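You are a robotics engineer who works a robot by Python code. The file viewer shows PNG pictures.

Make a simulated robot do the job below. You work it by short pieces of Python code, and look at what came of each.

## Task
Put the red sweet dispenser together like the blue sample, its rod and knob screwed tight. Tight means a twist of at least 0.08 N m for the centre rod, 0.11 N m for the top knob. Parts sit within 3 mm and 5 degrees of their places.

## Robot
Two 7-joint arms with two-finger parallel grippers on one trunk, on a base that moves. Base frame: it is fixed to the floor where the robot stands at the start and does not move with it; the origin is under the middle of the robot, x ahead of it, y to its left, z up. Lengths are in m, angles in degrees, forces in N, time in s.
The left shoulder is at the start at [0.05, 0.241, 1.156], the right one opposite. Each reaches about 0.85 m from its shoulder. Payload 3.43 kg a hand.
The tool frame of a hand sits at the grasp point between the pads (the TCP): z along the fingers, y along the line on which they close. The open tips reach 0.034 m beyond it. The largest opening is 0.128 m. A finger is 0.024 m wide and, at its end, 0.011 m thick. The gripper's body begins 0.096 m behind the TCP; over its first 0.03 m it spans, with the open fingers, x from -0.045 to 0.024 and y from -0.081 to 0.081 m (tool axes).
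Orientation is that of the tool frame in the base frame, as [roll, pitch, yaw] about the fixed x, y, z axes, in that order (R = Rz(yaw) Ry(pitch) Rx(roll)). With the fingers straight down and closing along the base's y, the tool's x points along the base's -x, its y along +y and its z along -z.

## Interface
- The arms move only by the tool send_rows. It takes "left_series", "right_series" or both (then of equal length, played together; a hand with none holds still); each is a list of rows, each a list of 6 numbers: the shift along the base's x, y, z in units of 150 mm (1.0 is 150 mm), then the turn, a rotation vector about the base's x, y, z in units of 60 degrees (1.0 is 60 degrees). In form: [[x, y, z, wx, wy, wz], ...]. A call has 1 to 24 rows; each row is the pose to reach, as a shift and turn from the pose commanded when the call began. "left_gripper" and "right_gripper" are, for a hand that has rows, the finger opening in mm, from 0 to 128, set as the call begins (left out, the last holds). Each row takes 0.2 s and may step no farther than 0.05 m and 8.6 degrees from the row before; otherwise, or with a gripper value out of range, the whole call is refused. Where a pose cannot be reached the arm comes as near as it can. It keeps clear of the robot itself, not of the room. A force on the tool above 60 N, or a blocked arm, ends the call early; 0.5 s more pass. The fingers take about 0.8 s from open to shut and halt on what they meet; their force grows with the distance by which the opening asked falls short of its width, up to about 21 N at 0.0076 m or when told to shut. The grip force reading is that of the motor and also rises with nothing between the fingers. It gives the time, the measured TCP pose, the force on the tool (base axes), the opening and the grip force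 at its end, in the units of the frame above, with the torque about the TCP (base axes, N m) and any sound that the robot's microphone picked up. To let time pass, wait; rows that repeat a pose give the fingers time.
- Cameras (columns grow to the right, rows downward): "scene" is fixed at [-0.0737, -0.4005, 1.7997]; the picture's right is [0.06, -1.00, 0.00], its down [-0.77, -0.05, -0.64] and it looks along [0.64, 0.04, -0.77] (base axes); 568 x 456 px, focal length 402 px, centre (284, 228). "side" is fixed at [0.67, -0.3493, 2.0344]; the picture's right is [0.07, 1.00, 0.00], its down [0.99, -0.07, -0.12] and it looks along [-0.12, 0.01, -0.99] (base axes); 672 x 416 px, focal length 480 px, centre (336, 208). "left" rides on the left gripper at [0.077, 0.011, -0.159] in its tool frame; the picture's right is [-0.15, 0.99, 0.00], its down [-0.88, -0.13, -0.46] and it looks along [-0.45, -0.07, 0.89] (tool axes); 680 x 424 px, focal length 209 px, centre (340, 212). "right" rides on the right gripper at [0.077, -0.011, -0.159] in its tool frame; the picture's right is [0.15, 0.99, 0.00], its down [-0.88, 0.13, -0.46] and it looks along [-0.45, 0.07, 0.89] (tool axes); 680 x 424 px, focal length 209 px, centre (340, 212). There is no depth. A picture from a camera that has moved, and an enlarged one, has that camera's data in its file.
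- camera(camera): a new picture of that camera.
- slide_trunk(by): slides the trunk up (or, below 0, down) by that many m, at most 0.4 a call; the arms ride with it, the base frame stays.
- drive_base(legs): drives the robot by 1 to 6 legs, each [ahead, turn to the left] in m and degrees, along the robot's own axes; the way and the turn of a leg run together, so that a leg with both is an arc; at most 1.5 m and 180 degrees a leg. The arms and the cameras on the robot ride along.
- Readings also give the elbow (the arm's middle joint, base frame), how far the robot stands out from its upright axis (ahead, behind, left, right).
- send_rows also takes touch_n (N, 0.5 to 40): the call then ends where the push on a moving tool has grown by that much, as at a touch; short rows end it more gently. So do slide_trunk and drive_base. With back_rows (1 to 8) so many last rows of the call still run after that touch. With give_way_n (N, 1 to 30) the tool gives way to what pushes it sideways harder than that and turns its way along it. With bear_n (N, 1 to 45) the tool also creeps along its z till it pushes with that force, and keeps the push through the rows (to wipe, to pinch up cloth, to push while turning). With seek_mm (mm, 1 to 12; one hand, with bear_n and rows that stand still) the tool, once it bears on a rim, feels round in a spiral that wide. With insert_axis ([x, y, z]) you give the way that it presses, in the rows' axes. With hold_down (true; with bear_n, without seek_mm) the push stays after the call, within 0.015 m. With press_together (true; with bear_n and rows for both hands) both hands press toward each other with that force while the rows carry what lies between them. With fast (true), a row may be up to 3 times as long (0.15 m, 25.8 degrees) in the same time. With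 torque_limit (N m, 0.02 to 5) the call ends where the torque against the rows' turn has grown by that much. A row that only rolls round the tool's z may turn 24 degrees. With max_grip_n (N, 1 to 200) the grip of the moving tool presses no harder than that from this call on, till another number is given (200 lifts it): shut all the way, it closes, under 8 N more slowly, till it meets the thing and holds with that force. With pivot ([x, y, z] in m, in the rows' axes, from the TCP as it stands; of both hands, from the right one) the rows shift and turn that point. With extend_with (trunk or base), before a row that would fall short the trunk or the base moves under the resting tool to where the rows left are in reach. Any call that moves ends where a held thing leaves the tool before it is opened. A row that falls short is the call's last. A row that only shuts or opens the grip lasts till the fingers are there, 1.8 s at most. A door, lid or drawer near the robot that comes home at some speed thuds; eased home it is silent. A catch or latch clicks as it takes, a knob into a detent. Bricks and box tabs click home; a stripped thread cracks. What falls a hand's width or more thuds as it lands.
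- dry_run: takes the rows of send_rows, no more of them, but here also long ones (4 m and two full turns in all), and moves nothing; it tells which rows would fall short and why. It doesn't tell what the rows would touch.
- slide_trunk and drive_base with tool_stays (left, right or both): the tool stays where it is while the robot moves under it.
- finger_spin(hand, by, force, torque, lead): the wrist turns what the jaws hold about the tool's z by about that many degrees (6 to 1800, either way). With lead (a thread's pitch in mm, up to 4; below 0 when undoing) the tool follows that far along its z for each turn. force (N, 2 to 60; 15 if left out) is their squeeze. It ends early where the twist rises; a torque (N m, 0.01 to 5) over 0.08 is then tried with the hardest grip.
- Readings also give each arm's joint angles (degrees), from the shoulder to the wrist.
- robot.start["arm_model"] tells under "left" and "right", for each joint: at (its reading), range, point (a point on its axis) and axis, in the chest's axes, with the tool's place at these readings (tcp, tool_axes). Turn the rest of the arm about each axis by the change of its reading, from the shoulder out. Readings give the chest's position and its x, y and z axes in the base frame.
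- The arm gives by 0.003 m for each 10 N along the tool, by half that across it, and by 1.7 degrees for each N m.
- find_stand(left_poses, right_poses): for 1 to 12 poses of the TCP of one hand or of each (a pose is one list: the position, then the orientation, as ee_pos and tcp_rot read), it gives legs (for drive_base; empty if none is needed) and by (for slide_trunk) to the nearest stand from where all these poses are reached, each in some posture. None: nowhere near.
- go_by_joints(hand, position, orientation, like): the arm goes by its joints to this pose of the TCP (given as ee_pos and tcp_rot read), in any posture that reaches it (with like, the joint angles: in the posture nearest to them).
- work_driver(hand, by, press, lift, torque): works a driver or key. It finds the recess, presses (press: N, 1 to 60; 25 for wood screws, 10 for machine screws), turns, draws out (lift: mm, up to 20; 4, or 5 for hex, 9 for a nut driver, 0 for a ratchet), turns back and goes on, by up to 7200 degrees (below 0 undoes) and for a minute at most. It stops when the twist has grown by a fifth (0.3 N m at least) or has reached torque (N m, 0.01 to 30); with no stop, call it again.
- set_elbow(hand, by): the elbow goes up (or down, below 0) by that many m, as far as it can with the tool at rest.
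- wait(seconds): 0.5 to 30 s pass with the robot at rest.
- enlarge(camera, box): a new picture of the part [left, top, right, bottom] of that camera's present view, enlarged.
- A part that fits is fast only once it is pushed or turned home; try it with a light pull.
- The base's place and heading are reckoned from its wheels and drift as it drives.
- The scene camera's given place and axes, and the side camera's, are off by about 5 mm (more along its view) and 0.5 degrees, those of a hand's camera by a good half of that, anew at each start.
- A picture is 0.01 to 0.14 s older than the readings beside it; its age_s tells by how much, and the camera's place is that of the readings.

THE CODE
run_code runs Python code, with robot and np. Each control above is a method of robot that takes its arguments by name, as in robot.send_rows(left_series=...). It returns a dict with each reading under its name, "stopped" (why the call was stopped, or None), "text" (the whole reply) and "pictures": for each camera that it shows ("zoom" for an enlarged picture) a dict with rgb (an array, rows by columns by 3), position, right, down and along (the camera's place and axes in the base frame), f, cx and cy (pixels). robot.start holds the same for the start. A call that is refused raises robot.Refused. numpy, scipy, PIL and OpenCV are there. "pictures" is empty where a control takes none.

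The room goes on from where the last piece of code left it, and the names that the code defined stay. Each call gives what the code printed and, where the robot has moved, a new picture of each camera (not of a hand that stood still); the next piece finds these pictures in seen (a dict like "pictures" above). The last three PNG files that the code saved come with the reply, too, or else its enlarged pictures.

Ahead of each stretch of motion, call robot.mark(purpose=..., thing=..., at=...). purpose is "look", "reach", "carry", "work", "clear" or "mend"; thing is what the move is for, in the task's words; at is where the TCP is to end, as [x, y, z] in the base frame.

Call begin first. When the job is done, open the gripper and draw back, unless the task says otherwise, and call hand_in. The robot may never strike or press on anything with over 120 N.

Request:
begin()

```text
The code runs in /workdir/runs/start0.
clock: 0.0
left_ee_pos: [0.4397, -0.0124, 1.1557]
left_tcp_rot: [180.0, 0.0, 180.0]
left_force: [-0.5, 0.2, -0.6]
left_moment: [0.0, -0.02, -0.05]
left_grip_width: 0.1282
left_grip_force: 0.0
left_joint angles: [120.7, 5.4, -89.1, 70.1, -62.0, 103.3, -111.6]
left_elbow: [0.317, 0.2522, 1.3136]
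right_ee_pos: [0.2577, -0.2681, 1.1207]
right_tcp_rot: [-179.9, 0.0, -180.0]
right_force: [-0.2, 0.5, -0.6]
right_moment: [0.02, -0.03, 0.02]
right_grip_width: 0.1279
right_grip_force: 0.1
right_joint angles: [2.8, 123.6, 33.3, 130.9, 138.0, -90.9, 50.8]
right_elbow: [0.0587, -0.4945, 1.3363]
trunk travel left (down, up): [-0.327, 0.074]
robot x, y, heading: [-0.0011, 0.0022, 0.0]
stands out: [0.485, 0.28, 0.31, 0.566]
chest position: [-0.0003, -0.0002, 1.155]
chest axes: [[1.0, 0.0, 0.0], [0.0, 1.0, 0.0], [0.0, 0.0, 1.0]]
at 0 s; pictures: scene, right, left, side
```

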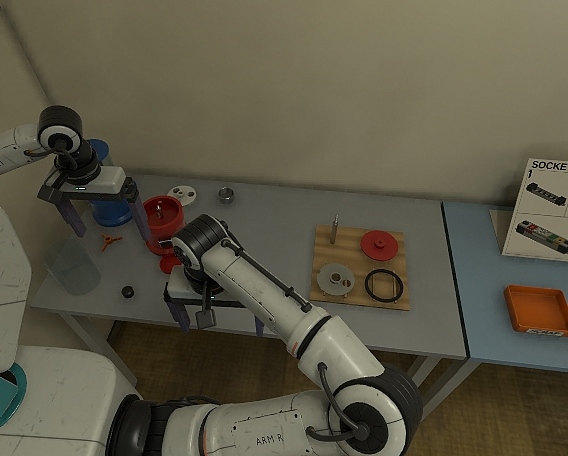

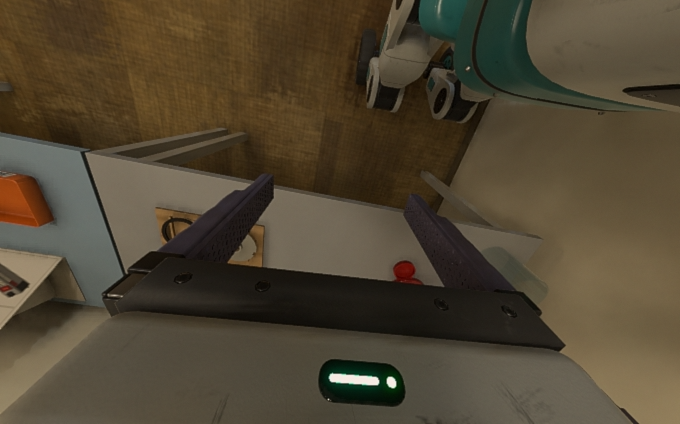

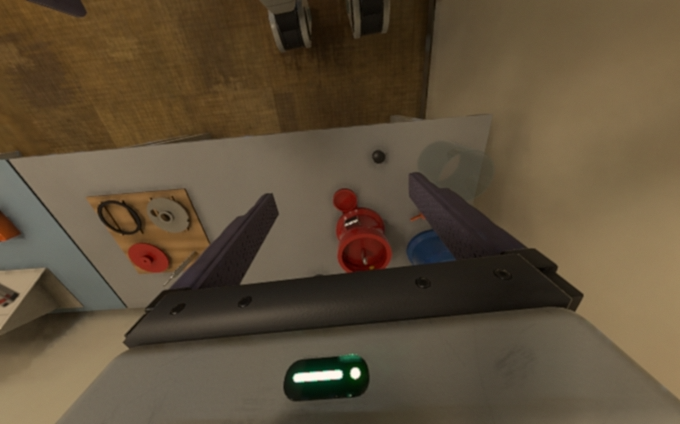

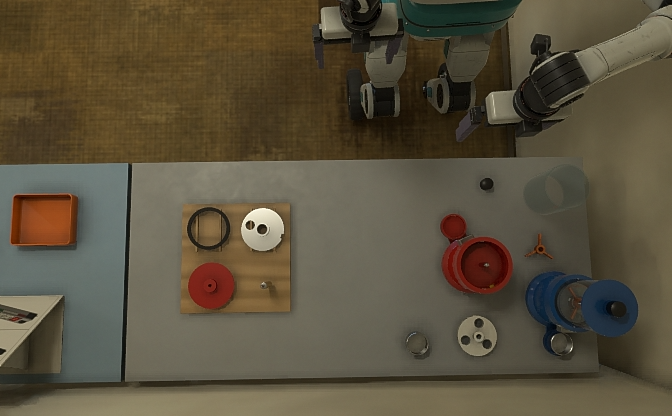

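```python
from PIL import Image
import json
def save(p,name):
    Image.fromarray(np.asarray(p['rgb']).astype(np.uint8)).save(name)
def zoom(cam,box,name=None):
    r=robot.enlarge(camera=cam,box=box)
    p=r['pictures']['zoom']
    if name: save(p,name)
    return p
Z={}
Z['a']=zoom('side',[510,250,660,370],'a.png')
Z['b']=zoom('side',[420,195,570,315],'b.png')
Z['c']=zoom('side',[165,195,315,320],'c.png')
print({k:(v if k!='rgb' else np.asarray(v).shape) for k,v in Z['a'].items()})
print(robot.start.keys())
print(robot.start['arm_model'])
```

```text
{'position': array([ 0.67  , -0.3493,  2.0344]), 'right': array([0.0749, 0.9972, 0.    ]), 'down': array([ 0.9898, -0.0744, -0.1215]), 'along': array([-0.1211,  0.0091, -0.9926]), 'f': 1663.7, 'cx': -492.8, 'cy': -145.6, 'age_s': 0.073, 'rgb': (416, 672, 3)}
dict_keys(['stopped', 'text', 'clock', 'left_ee_pos', 'left_tcp_rot', 'left_force', 'left_moment', 'left_grip_width', 'left_grip_force', 'left_joint angles', 'left_elbow', 'right_ee_pos', 'right_tcp_rot', 'right_force', 'right_moment', 'right_grip_width', 'right_grip_force', 'right_joint angles', 'right_elbow', 'trunk travel left (down, up)', 'robot x, y, heading', 'stands out', 'chest position', 'chest axes', 'pictures', 'arm_model'])
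{'left': {'at': [120.7, 5.37, -89.1, 70.12, -61.99, 103.3, -111.63], 'range': [[-66.0, 170.0], [-23.0, 147.0], [-147.0, 147.0], [2.0, 144.0], [-164.0, 164.0], [-115.0, 115.0], [-172.0, 172.0]], 'point': [[0.05, 0.1767, 0.0], [0.05, 0.2411, 0.0], [0.1296, 0.2499, 0.0473], [0.3168, 0.2503, 0.1588], [0.3669, 0.172, 0.1901], [0.4402, -0.0125, 0.2371], [0.4402, -0.0125, 0.1821]], 'axis': [[0.0, -1.0, 0.0], [-0.5105, 0.0, 0.8599], [-0.8561, -0.0936, -0.5083], [0.5117, -0.0156, -0.859], [-0.3592, 0.9044, -0.2304], [0.9293, 0.3692, 0.0002], [-0.0003, 0.0003, 1.0]], 'slides': [False, False, False, False, False, False, False], 'tcp': [0.4403, -0.0126, 0.0011], 'tool_axes': [[-1.0, -0.0007, -0.0003], [-0.0007, 1.0, -0.0003], [0.0003, -0.0003, -1.0]]}, 'right': {'at': [2.83, 123.56, 33.32, 130.92, 138.04, -90.86, 50.84], 'range': [[-66.0, 170.0], [-23.0, 147.0], [-147.0, 147.0], [2.0, 144.0], [-164.0, 164.0], [-115.0, 115.0], [-172.0, 172.0]], 'point': [[0.05, -0.1768, 0.0], [0.05, -0.2412, 0.0], [0.0475, -0.3187, 0.0513], [0.0578, -0.4934, 0.1811], [0.1286, -0.4276, 0.1974], [0.2575, -0.2695, 0.2005], [0.2575, -0.2695, 0.1455]], 'axis': [[0.0, -1.0, 0.0], [-0.9988, 0.0, -0.0493], [-0.0273, -0.8333, 0.5521], [-0.5829, 0.4619, 0.6684], [0.6315, 0.7752, 0.015], [0.7753, -0.6316, 0.0], [0.0001, 0.0, -1.0]], 'slides': [False, False, False, False, False, False, False], 'tcp': [0.2575, -0.2695, -0.0355], 'tool_axes': [[-1.0, 0.0002, -0.0001], [0.0002, 1.0, 0.0], [0.0001, 0.0, -1.0]]}}
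at 0 s; pictures: a.png, b.png, c.png
```

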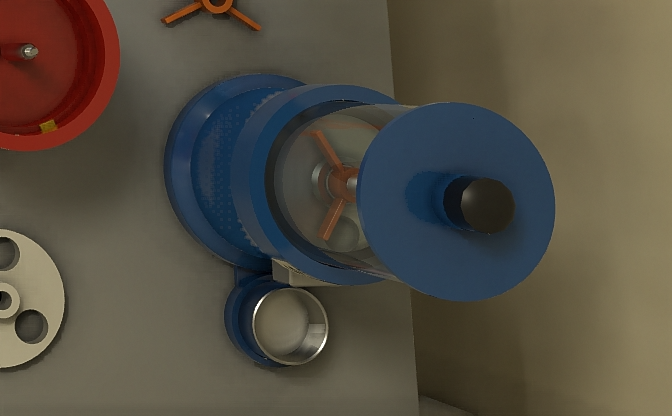

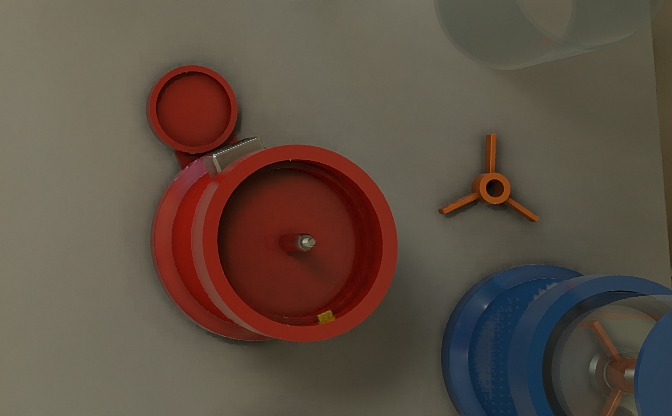

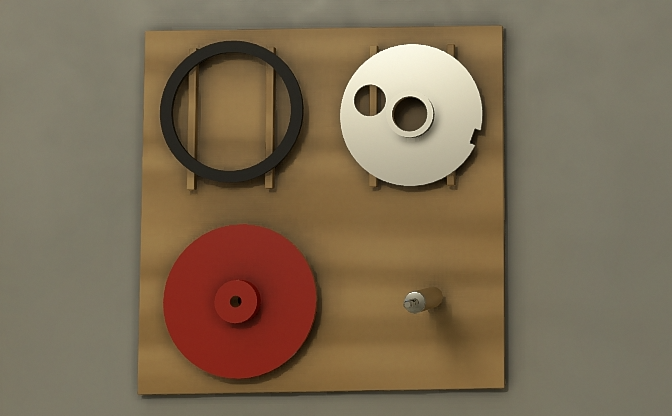

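```python
Z['d']=zoom('side',[395,305,507,375],'a.png')
Z['e']=zoom('side',[470,155,600,230],'b.png')
Z['f']=zoom('side',[535,270,635,340],'c.png')
```

```text
at 0 s; pictures: a.png, b.png, c.png
```

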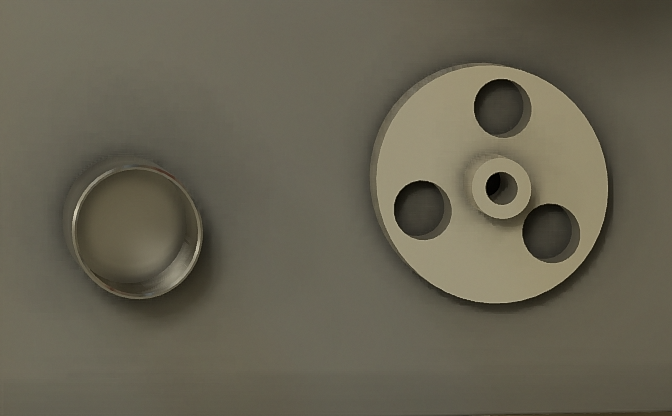

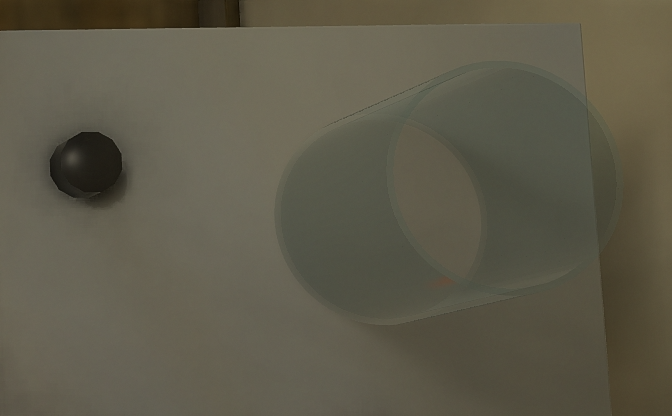

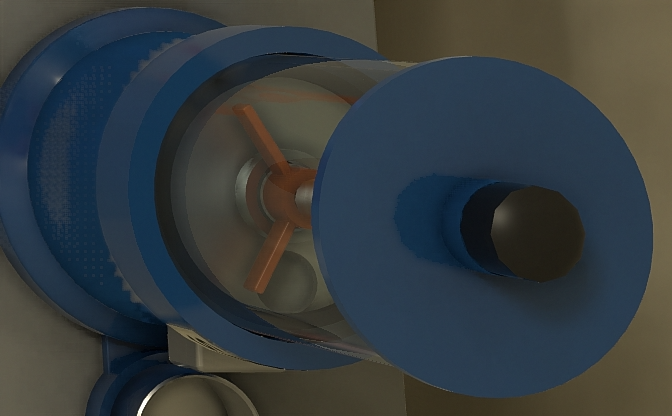

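```python
Z['g']=zoom('scene',[130,175,250,280],'a.png')
Z['h']=zoom('scene',[305,205,420,315],'b.png')
Z['i']=zoom('scene',[35,195,155,305],'c.png')
```

```text
at 0 s; pictures: a.png, b.png, c.png
```

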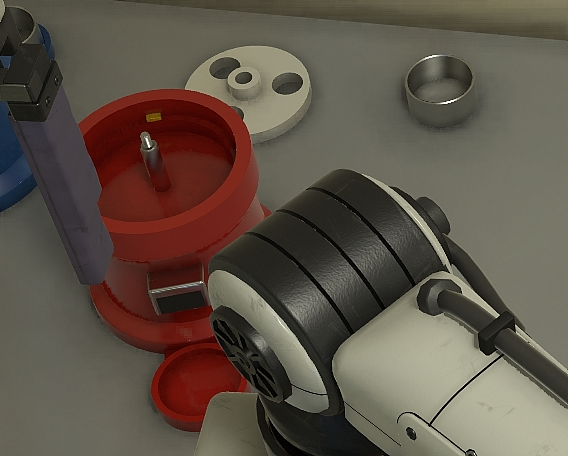

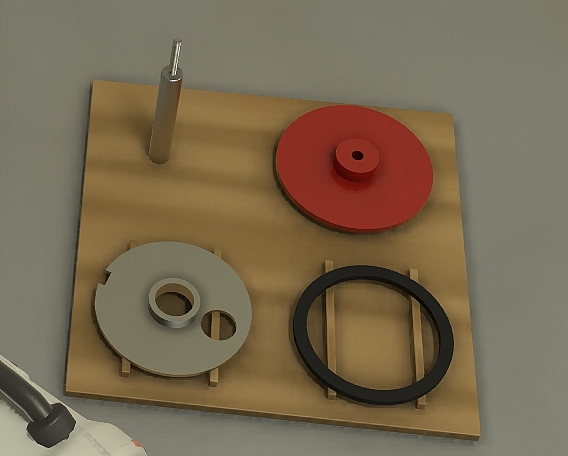

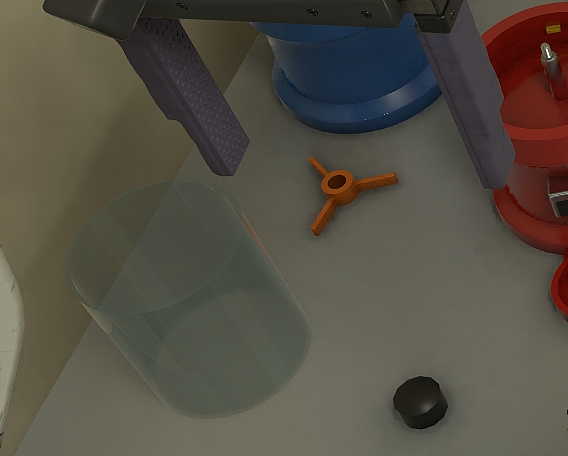

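```python
Z['j']=zoom('side',[552,280,608,332],'a.png')
Z['k']=zoom('side',[452,235,520,297],'b.png')
Z['l']=zoom('scene',[138,190,188,235],'c.png')
```

```text
at 0 s; pictures: a.png, b.png, c.png
```

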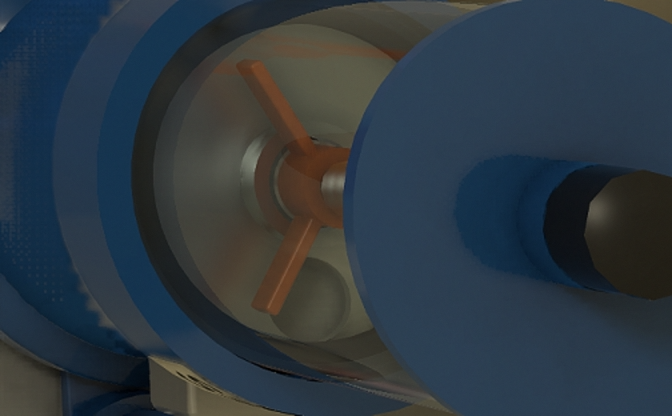

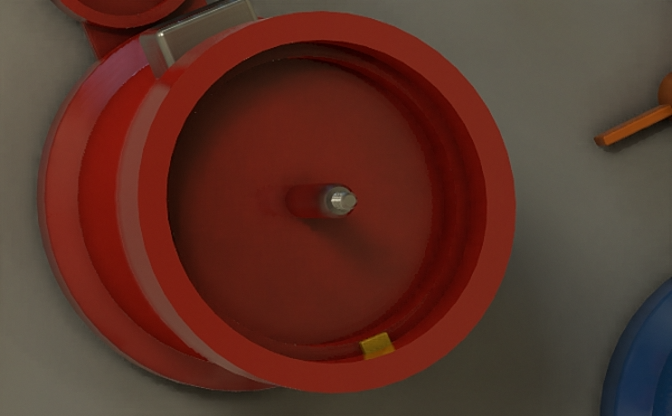

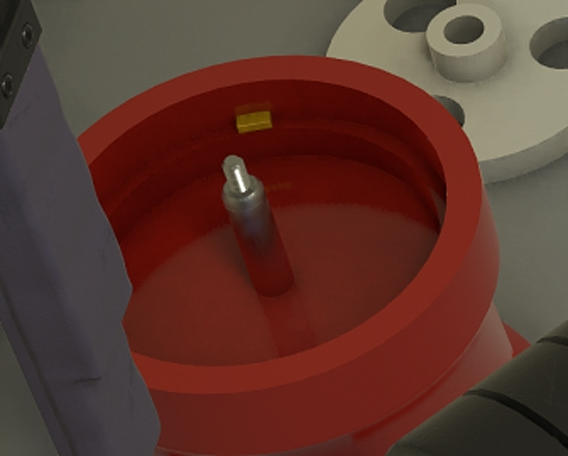

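```python
Z['m']=zoom('left',[310,180,460,280],'a.png')
Z['n']=zoom('scene',[60,130,160,240],'b.png')
Z['o']=zoom('left',[80,180,230,290],'c.png')
for k in ['scene','side','left','right']:
    print(k,{kk:v for kk,v in robot.start['pictures'][k].items() if kk!='rgb'})
```

```text
scene {'position': array([-0.0737, -0.4005,  1.7997]), 'right': array([ 0.0623, -0.9981,  0.    ]), 'down': array([-0.7687, -0.048 , -0.6378]), 'along': array([ 0.6365,  0.0397, -0.7702]), 'f': 401.8, 'cx': 284.0, 'cy': 228.0, 'age_s': 0.116}
side {'position': array([ 0.67  , -0.3493,  2.0344]), 'right': array([0.0749, 0.9972, 0.    ]), 'down': array([ 0.9898, -0.0744, -0.1215]), 'along': array([-0.1211,  0.0091, -0.9926]), 'f': 479.9, 'cx': 336.0, 'cy': 208.0, 'age_s': 0.073}
left {'position': array([ 3.6200e-01, -4.0000e-04,  1.3183e+00]), 'right': array([ 0.1462,  0.9892, -0.0012]), 'down': array([ 0.8803, -0.1295,  0.4566]), 'along': array([ 0.4515, -0.0678, -0.8897]), 'f': 208.8, 'cx': 340.0, 'cy': 212.0, 'age_s': 0.02}
right {'position': array([ 0.1804, -0.2816,  1.2804]), 'right': array([-1.456e-01,  9.894e-01,  5.000e-04]), 'down': array([0.8803, 0.1293, 0.4564]), 'along': array([ 0.4515,  0.0669, -0.8898]), 'f': 208.8, 'cx': 340.0, 'cy': 212.0, 'age_s': 0.033}
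at 0 s; pictures: a.png, b.png, c.png
```

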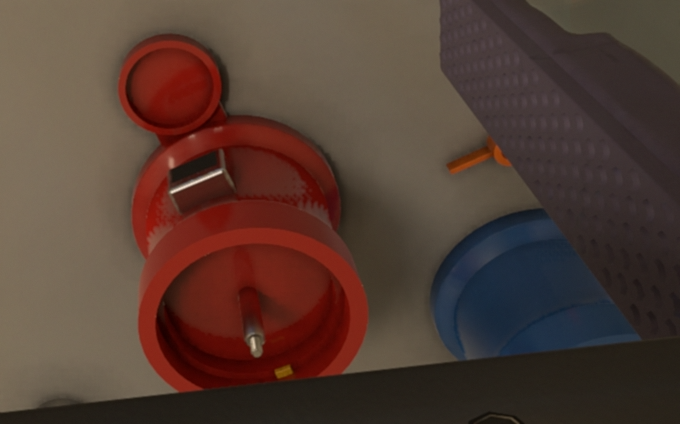

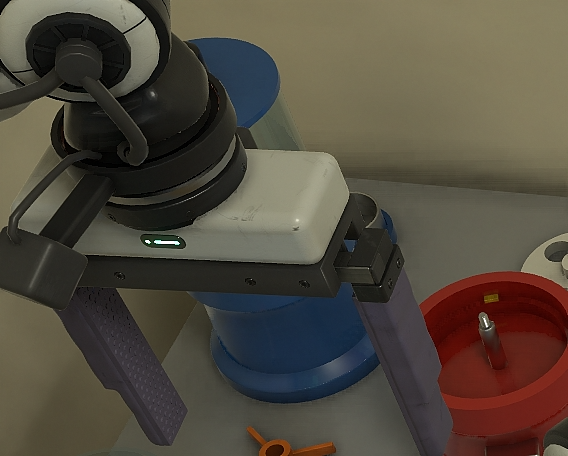

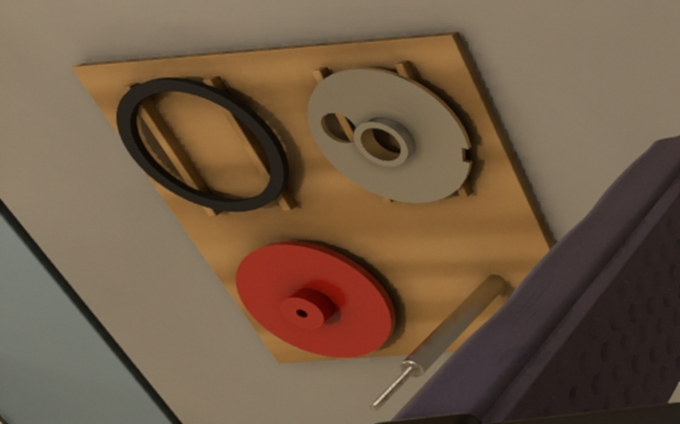

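```python
import cv2
from scipy.spatial.transform import Rotation as Rot
from scipy.optimize import least_squares
np.set_printoptions(precision=4,suppress=True,linewidth=150)
def ray(p,u,v):
    d=np.array(p['along'])+np.array(p['right'])*(u-p['cx'])/p['f']+np.array(p['down'])*(v-p['cy'])/p['f']
    return np.array(p['position']),d/np.linalg.norm(d)
def tri(*obs):
    A=np.zeros((3,3));b=np.zeros(3);rs=[]
    for p,u,v in obs:
        o,d=ray(p,u,v);M=np.eye(3)-np.outer(d,d);A+=M;b+=M@o;rs.append((o,M))
    x=np.linalg.solve(A,b)
    return x,np.array([np.linalg.norm(M@(x-o)) for o,M in rs])
def onz(p,u,v,z):
    o,d=ray(p,u,v);return o+d*(z-o[2])/d[2]
def proj(p,X):
    X=np.atleast_2d(X)-np.array(p['position'])
    z=X@np.array(p['along'])
    return np.stack([p['cx']+p['f']*(X@np.array(p['right']))/z,p['cy']+p['f']*(X@np.array(p['down']))/z],-1)
print('spindle top',tri((Z['k'],347,201),(Z['l'],233,161),(Z['m'],257,352)))
print('key',tri((Z['k'],378,345),(Z['l'],254,118),(Z['m'],284,372)))
print('wheel hub top',tri((Z['d'],502,188),(Z['l'],464,29)))
print('cup top',tri((Z['d'],137,232),(Z['g'],439,78)))
print('stirrer',tri((Z['b'],495,188),(Z['i'],337,181)))
print('knob',tri((Z['e'],91,162),(Z['i'],417,396)))
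print('lid hub',tri((Z['c'],236,301),(Z['h'],358,155),(Z['o'],302,313)))
print('plate hub',tri((Z['c'],410,113),(Z['h'],174,299),(Z['o'],381,143)))
print('rod top',tri((Z['c'],408,304),(Z['h'],178,41),(Z['o'],374,406)))
print('ring',tri((Z['c'],232,111),(Z['h'],373,333),(Z['o'],201,144)))
print('board corners',tri((Z['c'],146,31),(Z['h'],479,435),(Z['o'],75,68)),tri((Z['c'],502,26),(Z['h'],66,390),(Z['o'],453,35)))
print('tray',tri((Z['b'],194,108),(Z['m'],170,87)))
print('blue knob', onz(Z['f'],538,232,1.0))
S=robot.start['pictures']
print('table corner',tri((S['side'],582,157),(S['scene'],31,305),(S['left'],492,114)))
print('table corner2',tri((S['side'],131,164),(S['scene'],466,356),(S['left'],9,159)))
```

```text
spindle top (array([0.6919, 0.0052, 0.9427]), array([0.0121, 0.0077, 0.0045]))
key (array([0.7426, 0.0214, 0.9059]), array([0.0116, 0.0077, 0.0041]))
wheel hub top (array([ 0.8654, -0.0009,  0.8235]), array([0.0102, 0.0102]))
cup top (array([ 0.8712, -0.1542,  0.8276]), array([0.0102, 0.0102]))
stirrer (array([0.6627, 0.1834, 0.8142]), array([0.0108, 0.0108]))
knob (array([0.4847, 0.0668, 0.8141]), array([0.0102, 0.0102]))
lid hub (array([ 0.6956, -0.6568,  0.8201]), array([0.0103, 0.0077, 0.0031]))
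plate hub (array([ 0.5633, -0.519 ,  0.8152]), array([0.0106, 0.0082, 0.003 ]))
rod top (array([ 0.7038, -0.5123,  0.9281]), array([0.0093, 0.0071, 0.0027]))
ring (array([ 0.5499, -0.6573,  0.8065]), array([0.0099, 0.0085, 0.0025]))
board corners (array([ 0.4828, -0.7241,  0.794 ]), array([0.011 , 0.0085, 0.003 ])) (array([ 0.4988, -0.4462,  0.7942]), array([0.0109, 0.0082, 0.0033]))
tray (array([ 0.5923, -0.0285,  0.7902]), array([0.0077, 0.0077]))
blue knob [0.8036 0.2414 1.    ]
table corner (array([0.4299, 0.3281, 0.8015]), array([0.0114, 0.0072, 0.0043]))
table corner2 (array([ 0.3621, -0.858 ,  0.7844]), array([0.0126, 0.011 , 0.0033]))
at 0 s; pictures: none, as the robot has not moved
```

```python
Z['p']=zoom('side',[300,0,580,175],'a.png')
Z['q']=zoom('right',[340,0,680,250],'b.png')
Z['r']=zoom('scene',[0,200,260,456],'c.png')
D=[180,0,180]
def pose(x,y,z,rot=D): return [x,y,z]+list(rot)
r=robot.find_stand(left_poses=[pose(0.865,0,0.84),pose(0.66,0.18,0.82),pose(0.69,0,1.0),pose(0.485,0.067,0.82),pose(0.5,0.21,0.9)],right_poses=[pose(0.69,0,1.0),pose(0.696,-0.657,0.84),pose(0.55,-0.657,0.84)])
print(r['text'])
r=robot.find_stand(left_poses=[pose(0.865,0,0.84)])
print(r['text'])
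```

```text
legs: None
by: None
legs: [[0.0, -26.6], [0.1677, 0.0], [0.0, -33.4]]
by: 0.0
at 0 s; pictures: scene, side, a.png, b.png, c.png
```

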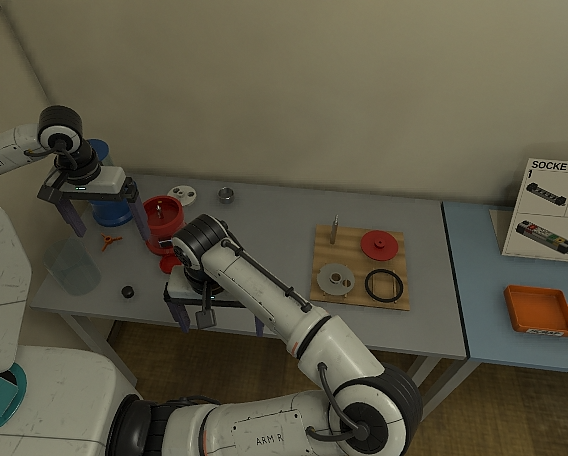

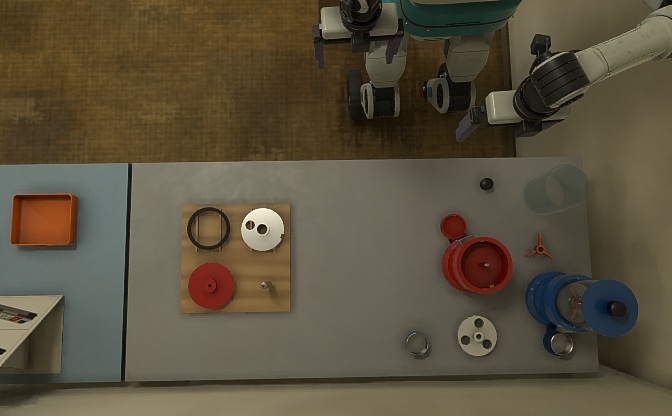

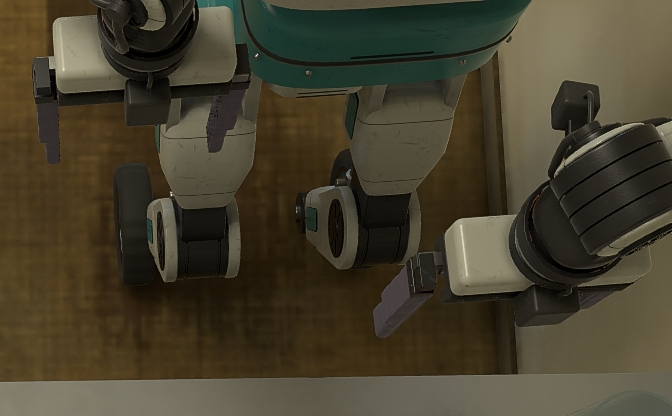

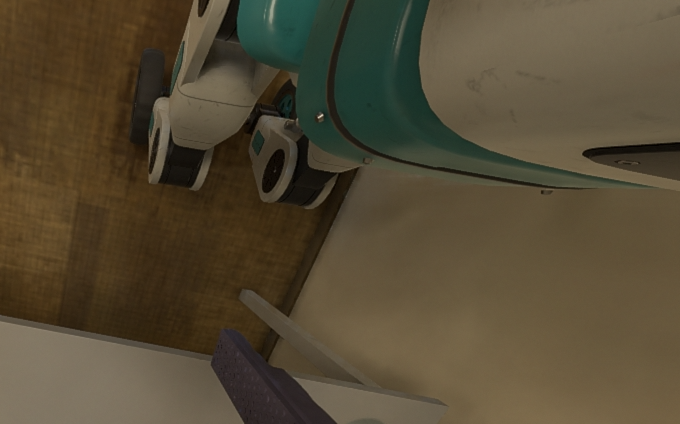

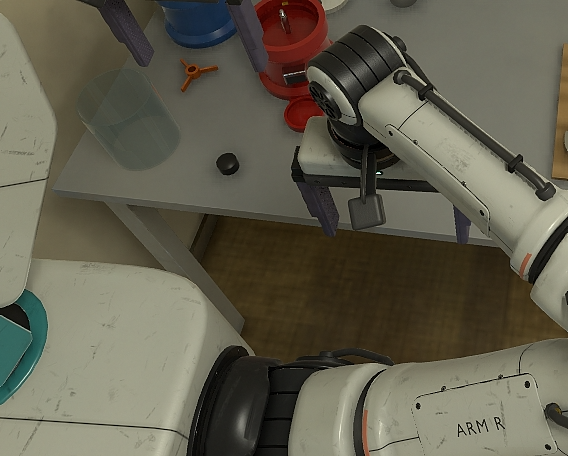

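```python
print('screw',tri((Z['p'],307,72),(Z['q'],366,160)),tri((Z['p'],257,57),(Z['q'],320,117)),tri((Z['p'],463,64),(Z['q'],546,190)))
print('knee R',tri((Z['p'],203,275),(Z['q'],178,182),(S['left'],291,47)))
print('leg bottom',onz(Z['q'],246,297,0), 'wall',onz(S['side'],514,100,0),onz(S['left'],430,30,0),onz(S['left'],423,110,0))
AM=robot.start['arm_model']
def fk_chest(h,q):
    m=AM[h];R=np.eye(3);t=np.zeros(3);pts=[]
    for i in range(7):
        p=np.array(m['point'][i]);a=np.array(m['axis'][i]);a=a/np.linalg.norm(a)
        pts.append(R@p+t)
        Ri=Rot.from_rotvec(a*np.radians(q[i]-m['at'][i])).as_matrix()
        t=R@(p-Ri@p)+t;R=R@Ri
    return R@np.array(m['tcp'])+t, R@np.array(m['tool_axes']).T, np.array(pts)
for h in ['left','right']:
    p,R,pts=fk_chest(h,AM[h]['at'])
    print(h,p,np.linalg.norm(pts[3]-pts[1]),np.linalg.norm(pts[5]-pts[3]),np.linalg.norm(p-pts[5]))
    p,R,pts=fk_chest(h,[0,0,0,2,0,0,0]);print(p,R,pts,np.linalg.norm(pts[5]-pts[1]))
```

```text
screw (array([ 0.1426, -0.0952,  0.983 ]), array([0.0026, 0.0026])) (array([ 0.124 , -0.1417,  0.9853]), array([0.0038, 0.0038])) (array([0.1404, 0.0607, 0.9728]), array([0.0026, 0.0026]))
knee R (array([ 0.1684, -0.1369,  0.4482]), array([0.0112, 0.0121, 0.001 ]))
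leg bottom [ 0.4935  0.3023 -0.    ] wall [0.0038 0.4847 0.    ] [0.1033 0.4821 0.    ] [0.4562 0.4599 0.    ]
left [ 0.4403 -0.0126  0.0011] 0.3106192524619168 0.30070299300139997 0.23600004237287756
[ 0.0688  0.2411 -0.8464] [[-0.9994 -0.      0.035 ]
 [-0.      1.     -0.    ]
 [-0.035  -0.     -0.9994]] [[ 0.05    0.1767  0.    ]
 [ 0.05    0.2411  0.    ]
 [ 0.05    0.2412 -0.093 ]
 [ 0.07    0.2412 -0.31  ]
 [ 0.0534  0.2412 -0.4066]
 [ 0.0605  0.2412 -0.6105]
 [ 0.0625  0.2412 -0.6655]] 0.6106231065633175
right [ 0.2575 -0.2695 -0.0355] 0.31058475493816495 0.30064540575235804 0.23600000000000002
[ 0.0687 -0.2413 -0.8463] [[-0.9994  0.0001  0.0348]
 [ 0.0001  1.     -0.    ]
 [-0.0348 -0.     -0.9994]] [[ 0.05   -0.1768  0.    ]
 [ 0.05   -0.2412  0.    ]
 [ 0.05   -0.2412 -0.093 ]
 [ 0.07   -0.2412 -0.3099]
 [ 0.0534 -0.2412 -0.4065]
 [ 0.0605 -0.2413 -0.6104]
 [ 0.0624 -0.2413 -0.6654]] 0.6105186693388861
at 0 s; pictures: none, as the robot has not moved
```

```python
SZ={'scene':(568,456),'side':(672,416),'left':(680,424),'right':(680,424)}
def zat(cam,X,mag=6,name=None,base=None):
    if base is None:
        base=S[cam] if cam in('scene','side') else robot.camera(camera=cam)['pictures'][cam]
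    u,v=proj(base,X)[0];W,H=SZ[cam];w=W/mag;h=H/mag
    l=int(round(np.clip(u-w/2,0,W-w)));t=int(round(np.clip(v-h/2,0,H-h)))
    p=zoom(cam,[l,t,min(W,int(round(l+w))),min(H,int(round(t+h)))],name);p['cam']=cam
    return p
P0={'base':[0.692,0.005,0.90],'wheel':[0.865,0,0.81],'cup':[0.871,-0.154,0.81],'stir':[0.663,0.183,0.81],'knob':[0.485,0.067,0.81],'lid':[0.696,-0.657,0.81],'plate':[0.563,-0.519,0.81],'rod':[0.704,-0.512,0.86],'ring':[0.55,-0.657,0.806],'tray':[0.592,-0.028,0.80],'globe':[0.52,0.2,0.86],'sample':[0.79,0.21,0.93]}
V0={}
for k,X in P0.items():
    for c in ['scene','side','left']:
        V0[k,c]=zat(c,X,6 if k not in('globe',) else 5,base=S[c])
def mosaic(ps,name,cols=2,gain=1.0):
    ims=[np.asarray(p['rgb'] if isinstance(p,dict) else p).astype(float) for p in ps]
    H=max(i.shape[0] for i in ims);W=max(i.shape[1] for i in ims);rows=(len(ims)+cols-1)//cols
    M=np.zeros((rows*H,cols*W,3))
    for n,i in enumerate(ims): M[n//cols*H:n//cols*H+i.shape[0],n%cols*W:n%cols*W+i.shape[1]]=i
    Image.fromarray(np.clip(M*gain,0,255).astype(np.uint8)).save(name)
mosaic([V0['stir','scene'],V0['stir','side'],V0['sample','side'],V0['knob','scene']],'a.png',gain=1.7)
mosaic([V0['rod','scene'],V0['rod','side'],V0['ring','scene'],V0['plate','scene']],'b.png',gain=1.4)
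mosaic([V0['base','scene'],V0['base','side'],V0['base','left'],V0['lid','scene']],'c.png',gain=1.8)
```

```text
at 0 s; pictures: a.png, b.png, c.png
```

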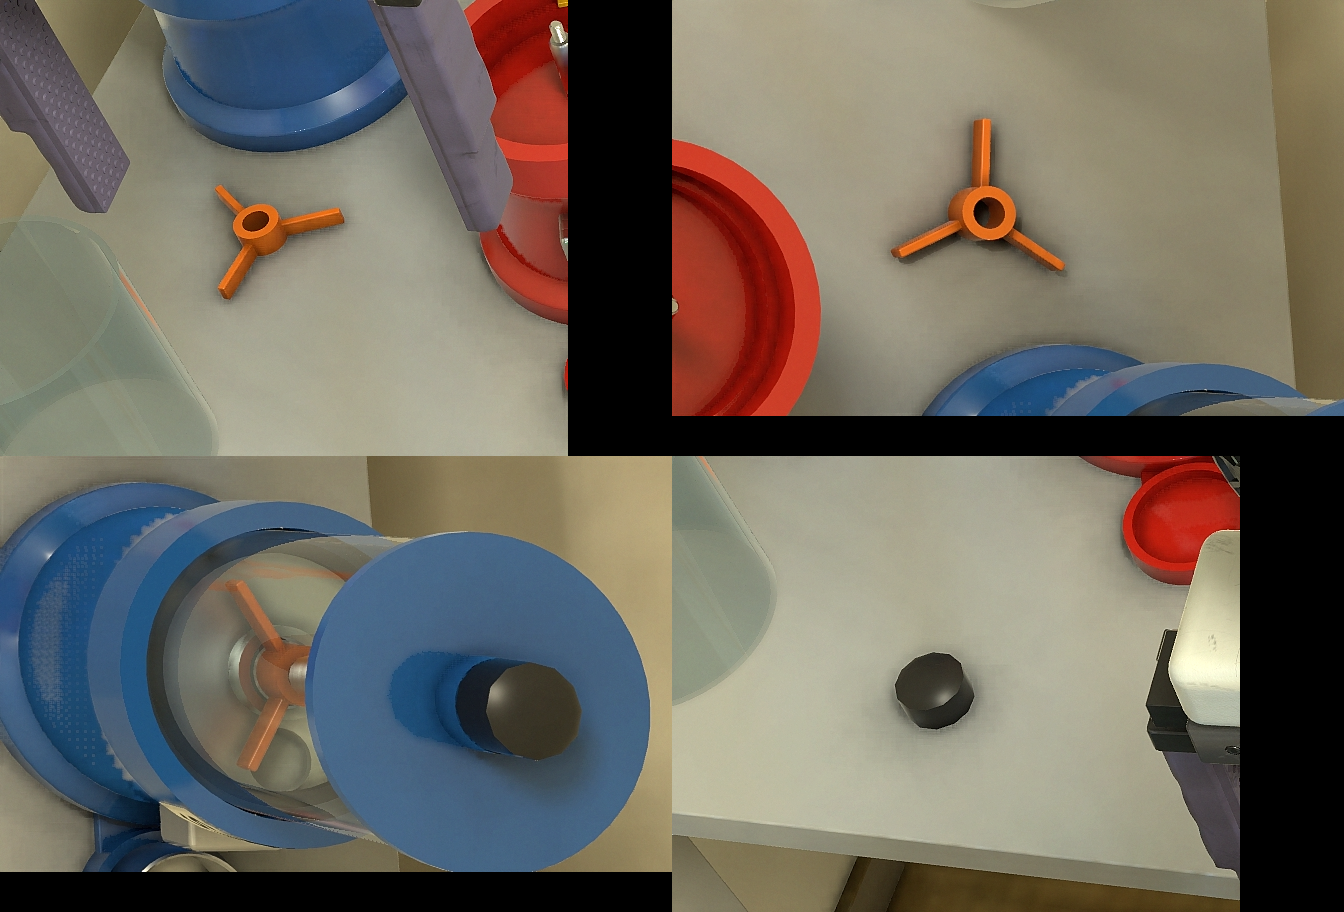

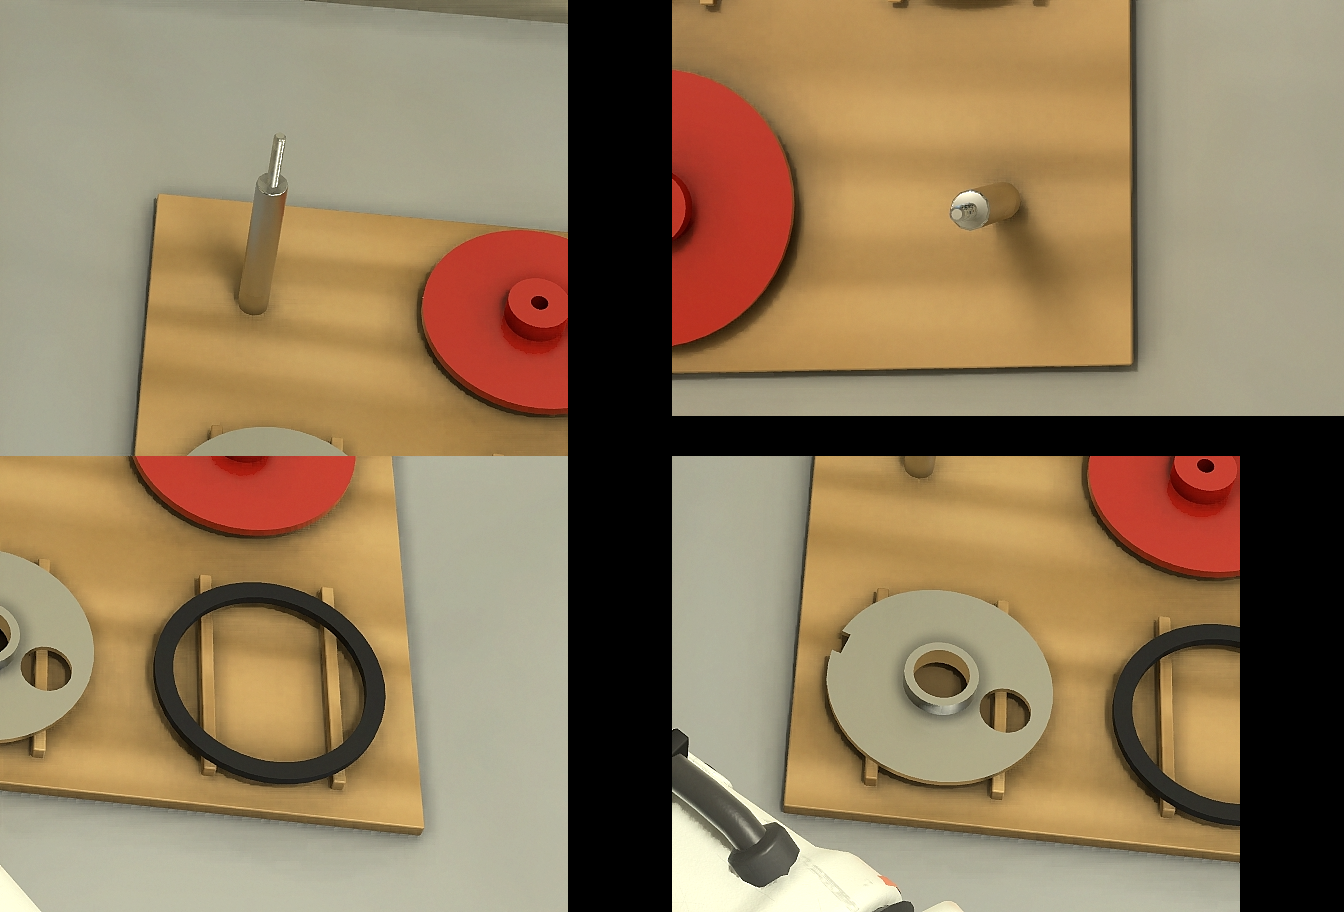

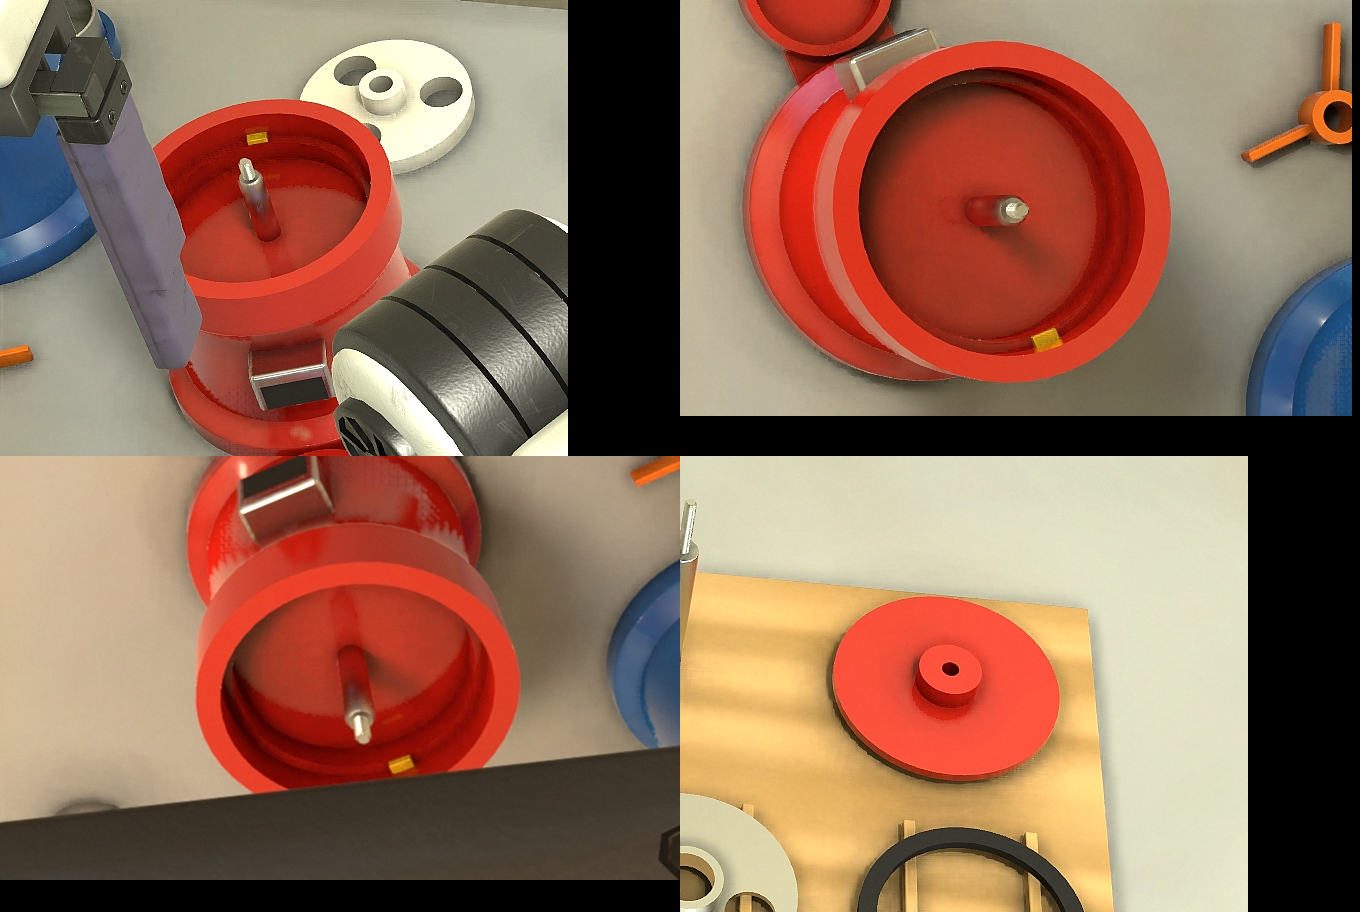

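```python
from scipy.ndimage import map_coordinates, gaussian_filter
def circ(c,r,a): return np.stack([c[0]+r*np.cos(a),c[1]+r*np.sin(a),np.full_like(a,c[2])],-1)
def backz(p,uv,z):
    uv=np.atleast_2d(uv)
    d=np.array(p['along'])+np.outer((uv[:,0]-p['cx'])/p['f'],p['right'])+np.outer((uv[:,1]-p['cy'])/p['f'],p['down'])
    o=np.array(p['position']);return o+d*((z-o[2])/d[:,2])[:,None]
def cres(p,uv,c,r):
    X=backz(p,uv,c[2]);a=np.arctan2(X[:,1]-c[1],X[:,0]-c[0])
    q=proj(p,circ(c,r,a));t=proj(p,circ(c,r,a+1e-3))-q;n=np.stack([t[:,1],-t[:,0]],-1);n/=np.linalg.norm(n,axis=1)[:,None]
    return ((uv-q)*n).sum(1)
def edges(p,c,r,seed=None,ws=(6,3,2),arcs=None,N=120,thr=2.0,fixr=False):
    c=np.array(c,float)
    if seed is not None: c=onz(p,seed[0],seed[1],c[2])
    im=gaussian_filter(np.asarray(p['rgb']).astype(float),(0.7,0.7,0));H,W=im.shape[:2]
    a=np.linspace(0,2*np.pi,N,endpoint=False)
    if arcs is not None:
        d=np.degrees(a);a=a[np.any([((d-lo)%360)<=(hi-lo) for lo,hi in arcs],axis=0)]
    for w in ws:
        q=proj(p,circ(c,r,a));t=proj(p,circ(c,r,a+1e-3))-q;n=np.stack([t[:,1],-t[:,0]],-1);n/=np.linalg.norm(n,axis=1)[:,None]
        s=np.arange(-w-1,w+1.01,0.25);P=q[:,None]+n[:,None]*s[None,:,None]
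        val=np.stack([map_coordinates(im[...,k],[P[...,1]-0.5,P[...,0]-0.5],order=1,mode='nearest') for k in range(3)],-1)
        g=np.linalg.norm(val[:,6:]-val[:,:-6],axis=-1)/1.5;ss=s[3:-3]
        i=g.argmax(1);uv=q+n*ss[i][:,None]
        ok=(g.max(1)>thr)&(i>0)&(i<len(ss)-1)&(uv[:,0]>2)&(uv[:,0]<W-2)&(uv[:,1]>2)&(uv[:,1]<H-2)
        uv=uv[ok]
        if len(uv)<6: return None
        f=least_squares(lambda x:np.r_[cres(p,uv,[x[0],x[1],c[2]],x[2]),(x[2]-r)*(1e6 if fixr else 1)],[c[0],c[1],r],loss='cauchy',f_scale=0.6,x_scale=1e-3)
        c[:2]=f.x[:2];r=f.x[2]
    e=cres(p,uv,c,r);uv=uv[abs(e)<1.0]
    return dict(p=p,uv=uv,c=c,r=r,n=len(uv),rms=float(np.sqrt(np.mean(e[abs(e)<1.0]**2))))
def overlay(p,es=(),circles=(),gain=1.5,pts=(),up=1):
    im=np.clip(np.asarray(p['rgb']).astype(float)*gain,0,255).astype(np.uint8).copy()
    if up>1: im=cv2.resize(im,None,fx=up,fy=up,interpolation=cv2.INTER_CUBIC)
    for e in es:
        if e is None: continue
        for u,v in e['uv']*up: cv2.circle(im,(int(u),int(v)),1,(0,255,0),-1)
    for c,r in circles:
        for u,v in proj(p,circ(c,r,np.linspace(0,2*np.pi,90)))*up:
            if 0<=u<im.shape[1] and 0<=v<im.shape[0]: im[int(v),int(u)]=(0,255,255)
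    for X in pts:
        u,v=proj(p,X)[0]*up;cv2.drawMarker(im,(int(u),int(v)),(255,0,255),cv2.MARKER_CROSS,9,1)
    return im
E0={}
def E(name,key,z,r,seed,**k):
    e=edges(V0[key],[0,0,z],r,seed,**k);E0[name,key[1]]=e
    print(name,key[1],None if e is None else (e['c'],round(e['r']*2000,1),e['n'],round(e['rms'],2)))
E('rimO',('base','side'),0.925,0.066,(322,212));E('rimI',('base','side'),0.925,0.056,(322,212))
E('rimO',('base','scene'),0.925,0.066,(256,194),ws=(10,4,2));E('rimI',('base','scene'),0.925,0.056,(256,194),ws=(10,4,2))
E('rimO',('base','left'),0.925,0.066,(358,241),ws=(10,4,2));E('rimI',('base','left'),0.925,0.056,(358,241),ws=(10,4,2))
mosaic([overlay(V0['base',c],[E0['rimO',c],E0['rimI',c]]) for c in ['scene','side','left']],'a.png')
mosaic([V0[k,'side'] for k in ['wheel','plate','ring','lid','cup','tray']],'b.png',gain=1.2)
mosaic([V0[k,'left'] for k in ['plate','ring','lid','tray','knob','globe']],'c.png',gain=1.5)
```

```text
rimO side (array([ 0.6915, -0.0087,  0.925 ]), np.float64(129.4), 117, 0.27)
rimI side (array([ 0.6914, -0.0087,  0.925 ]), np.float64(109.6), 120, 0.23)
rimO scene (array([0.6887, 0.0112, 0.925 ]), np.float64(131.2), 86, 0.24)
rimI scene (array([0.6888, 0.0112, 0.925 ]), np.float64(111.2), 92, 0.27)
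rimO left (array([0.6876, 0.0096, 0.925 ]), np.float64(128.6), 87, 0.22)
rimI left (array([0.6877, 0.0096, 0.925 ]), np.float64(108.9), 95, 0.18)
at 0 s; pictures: a.png, b.png, c.png
```

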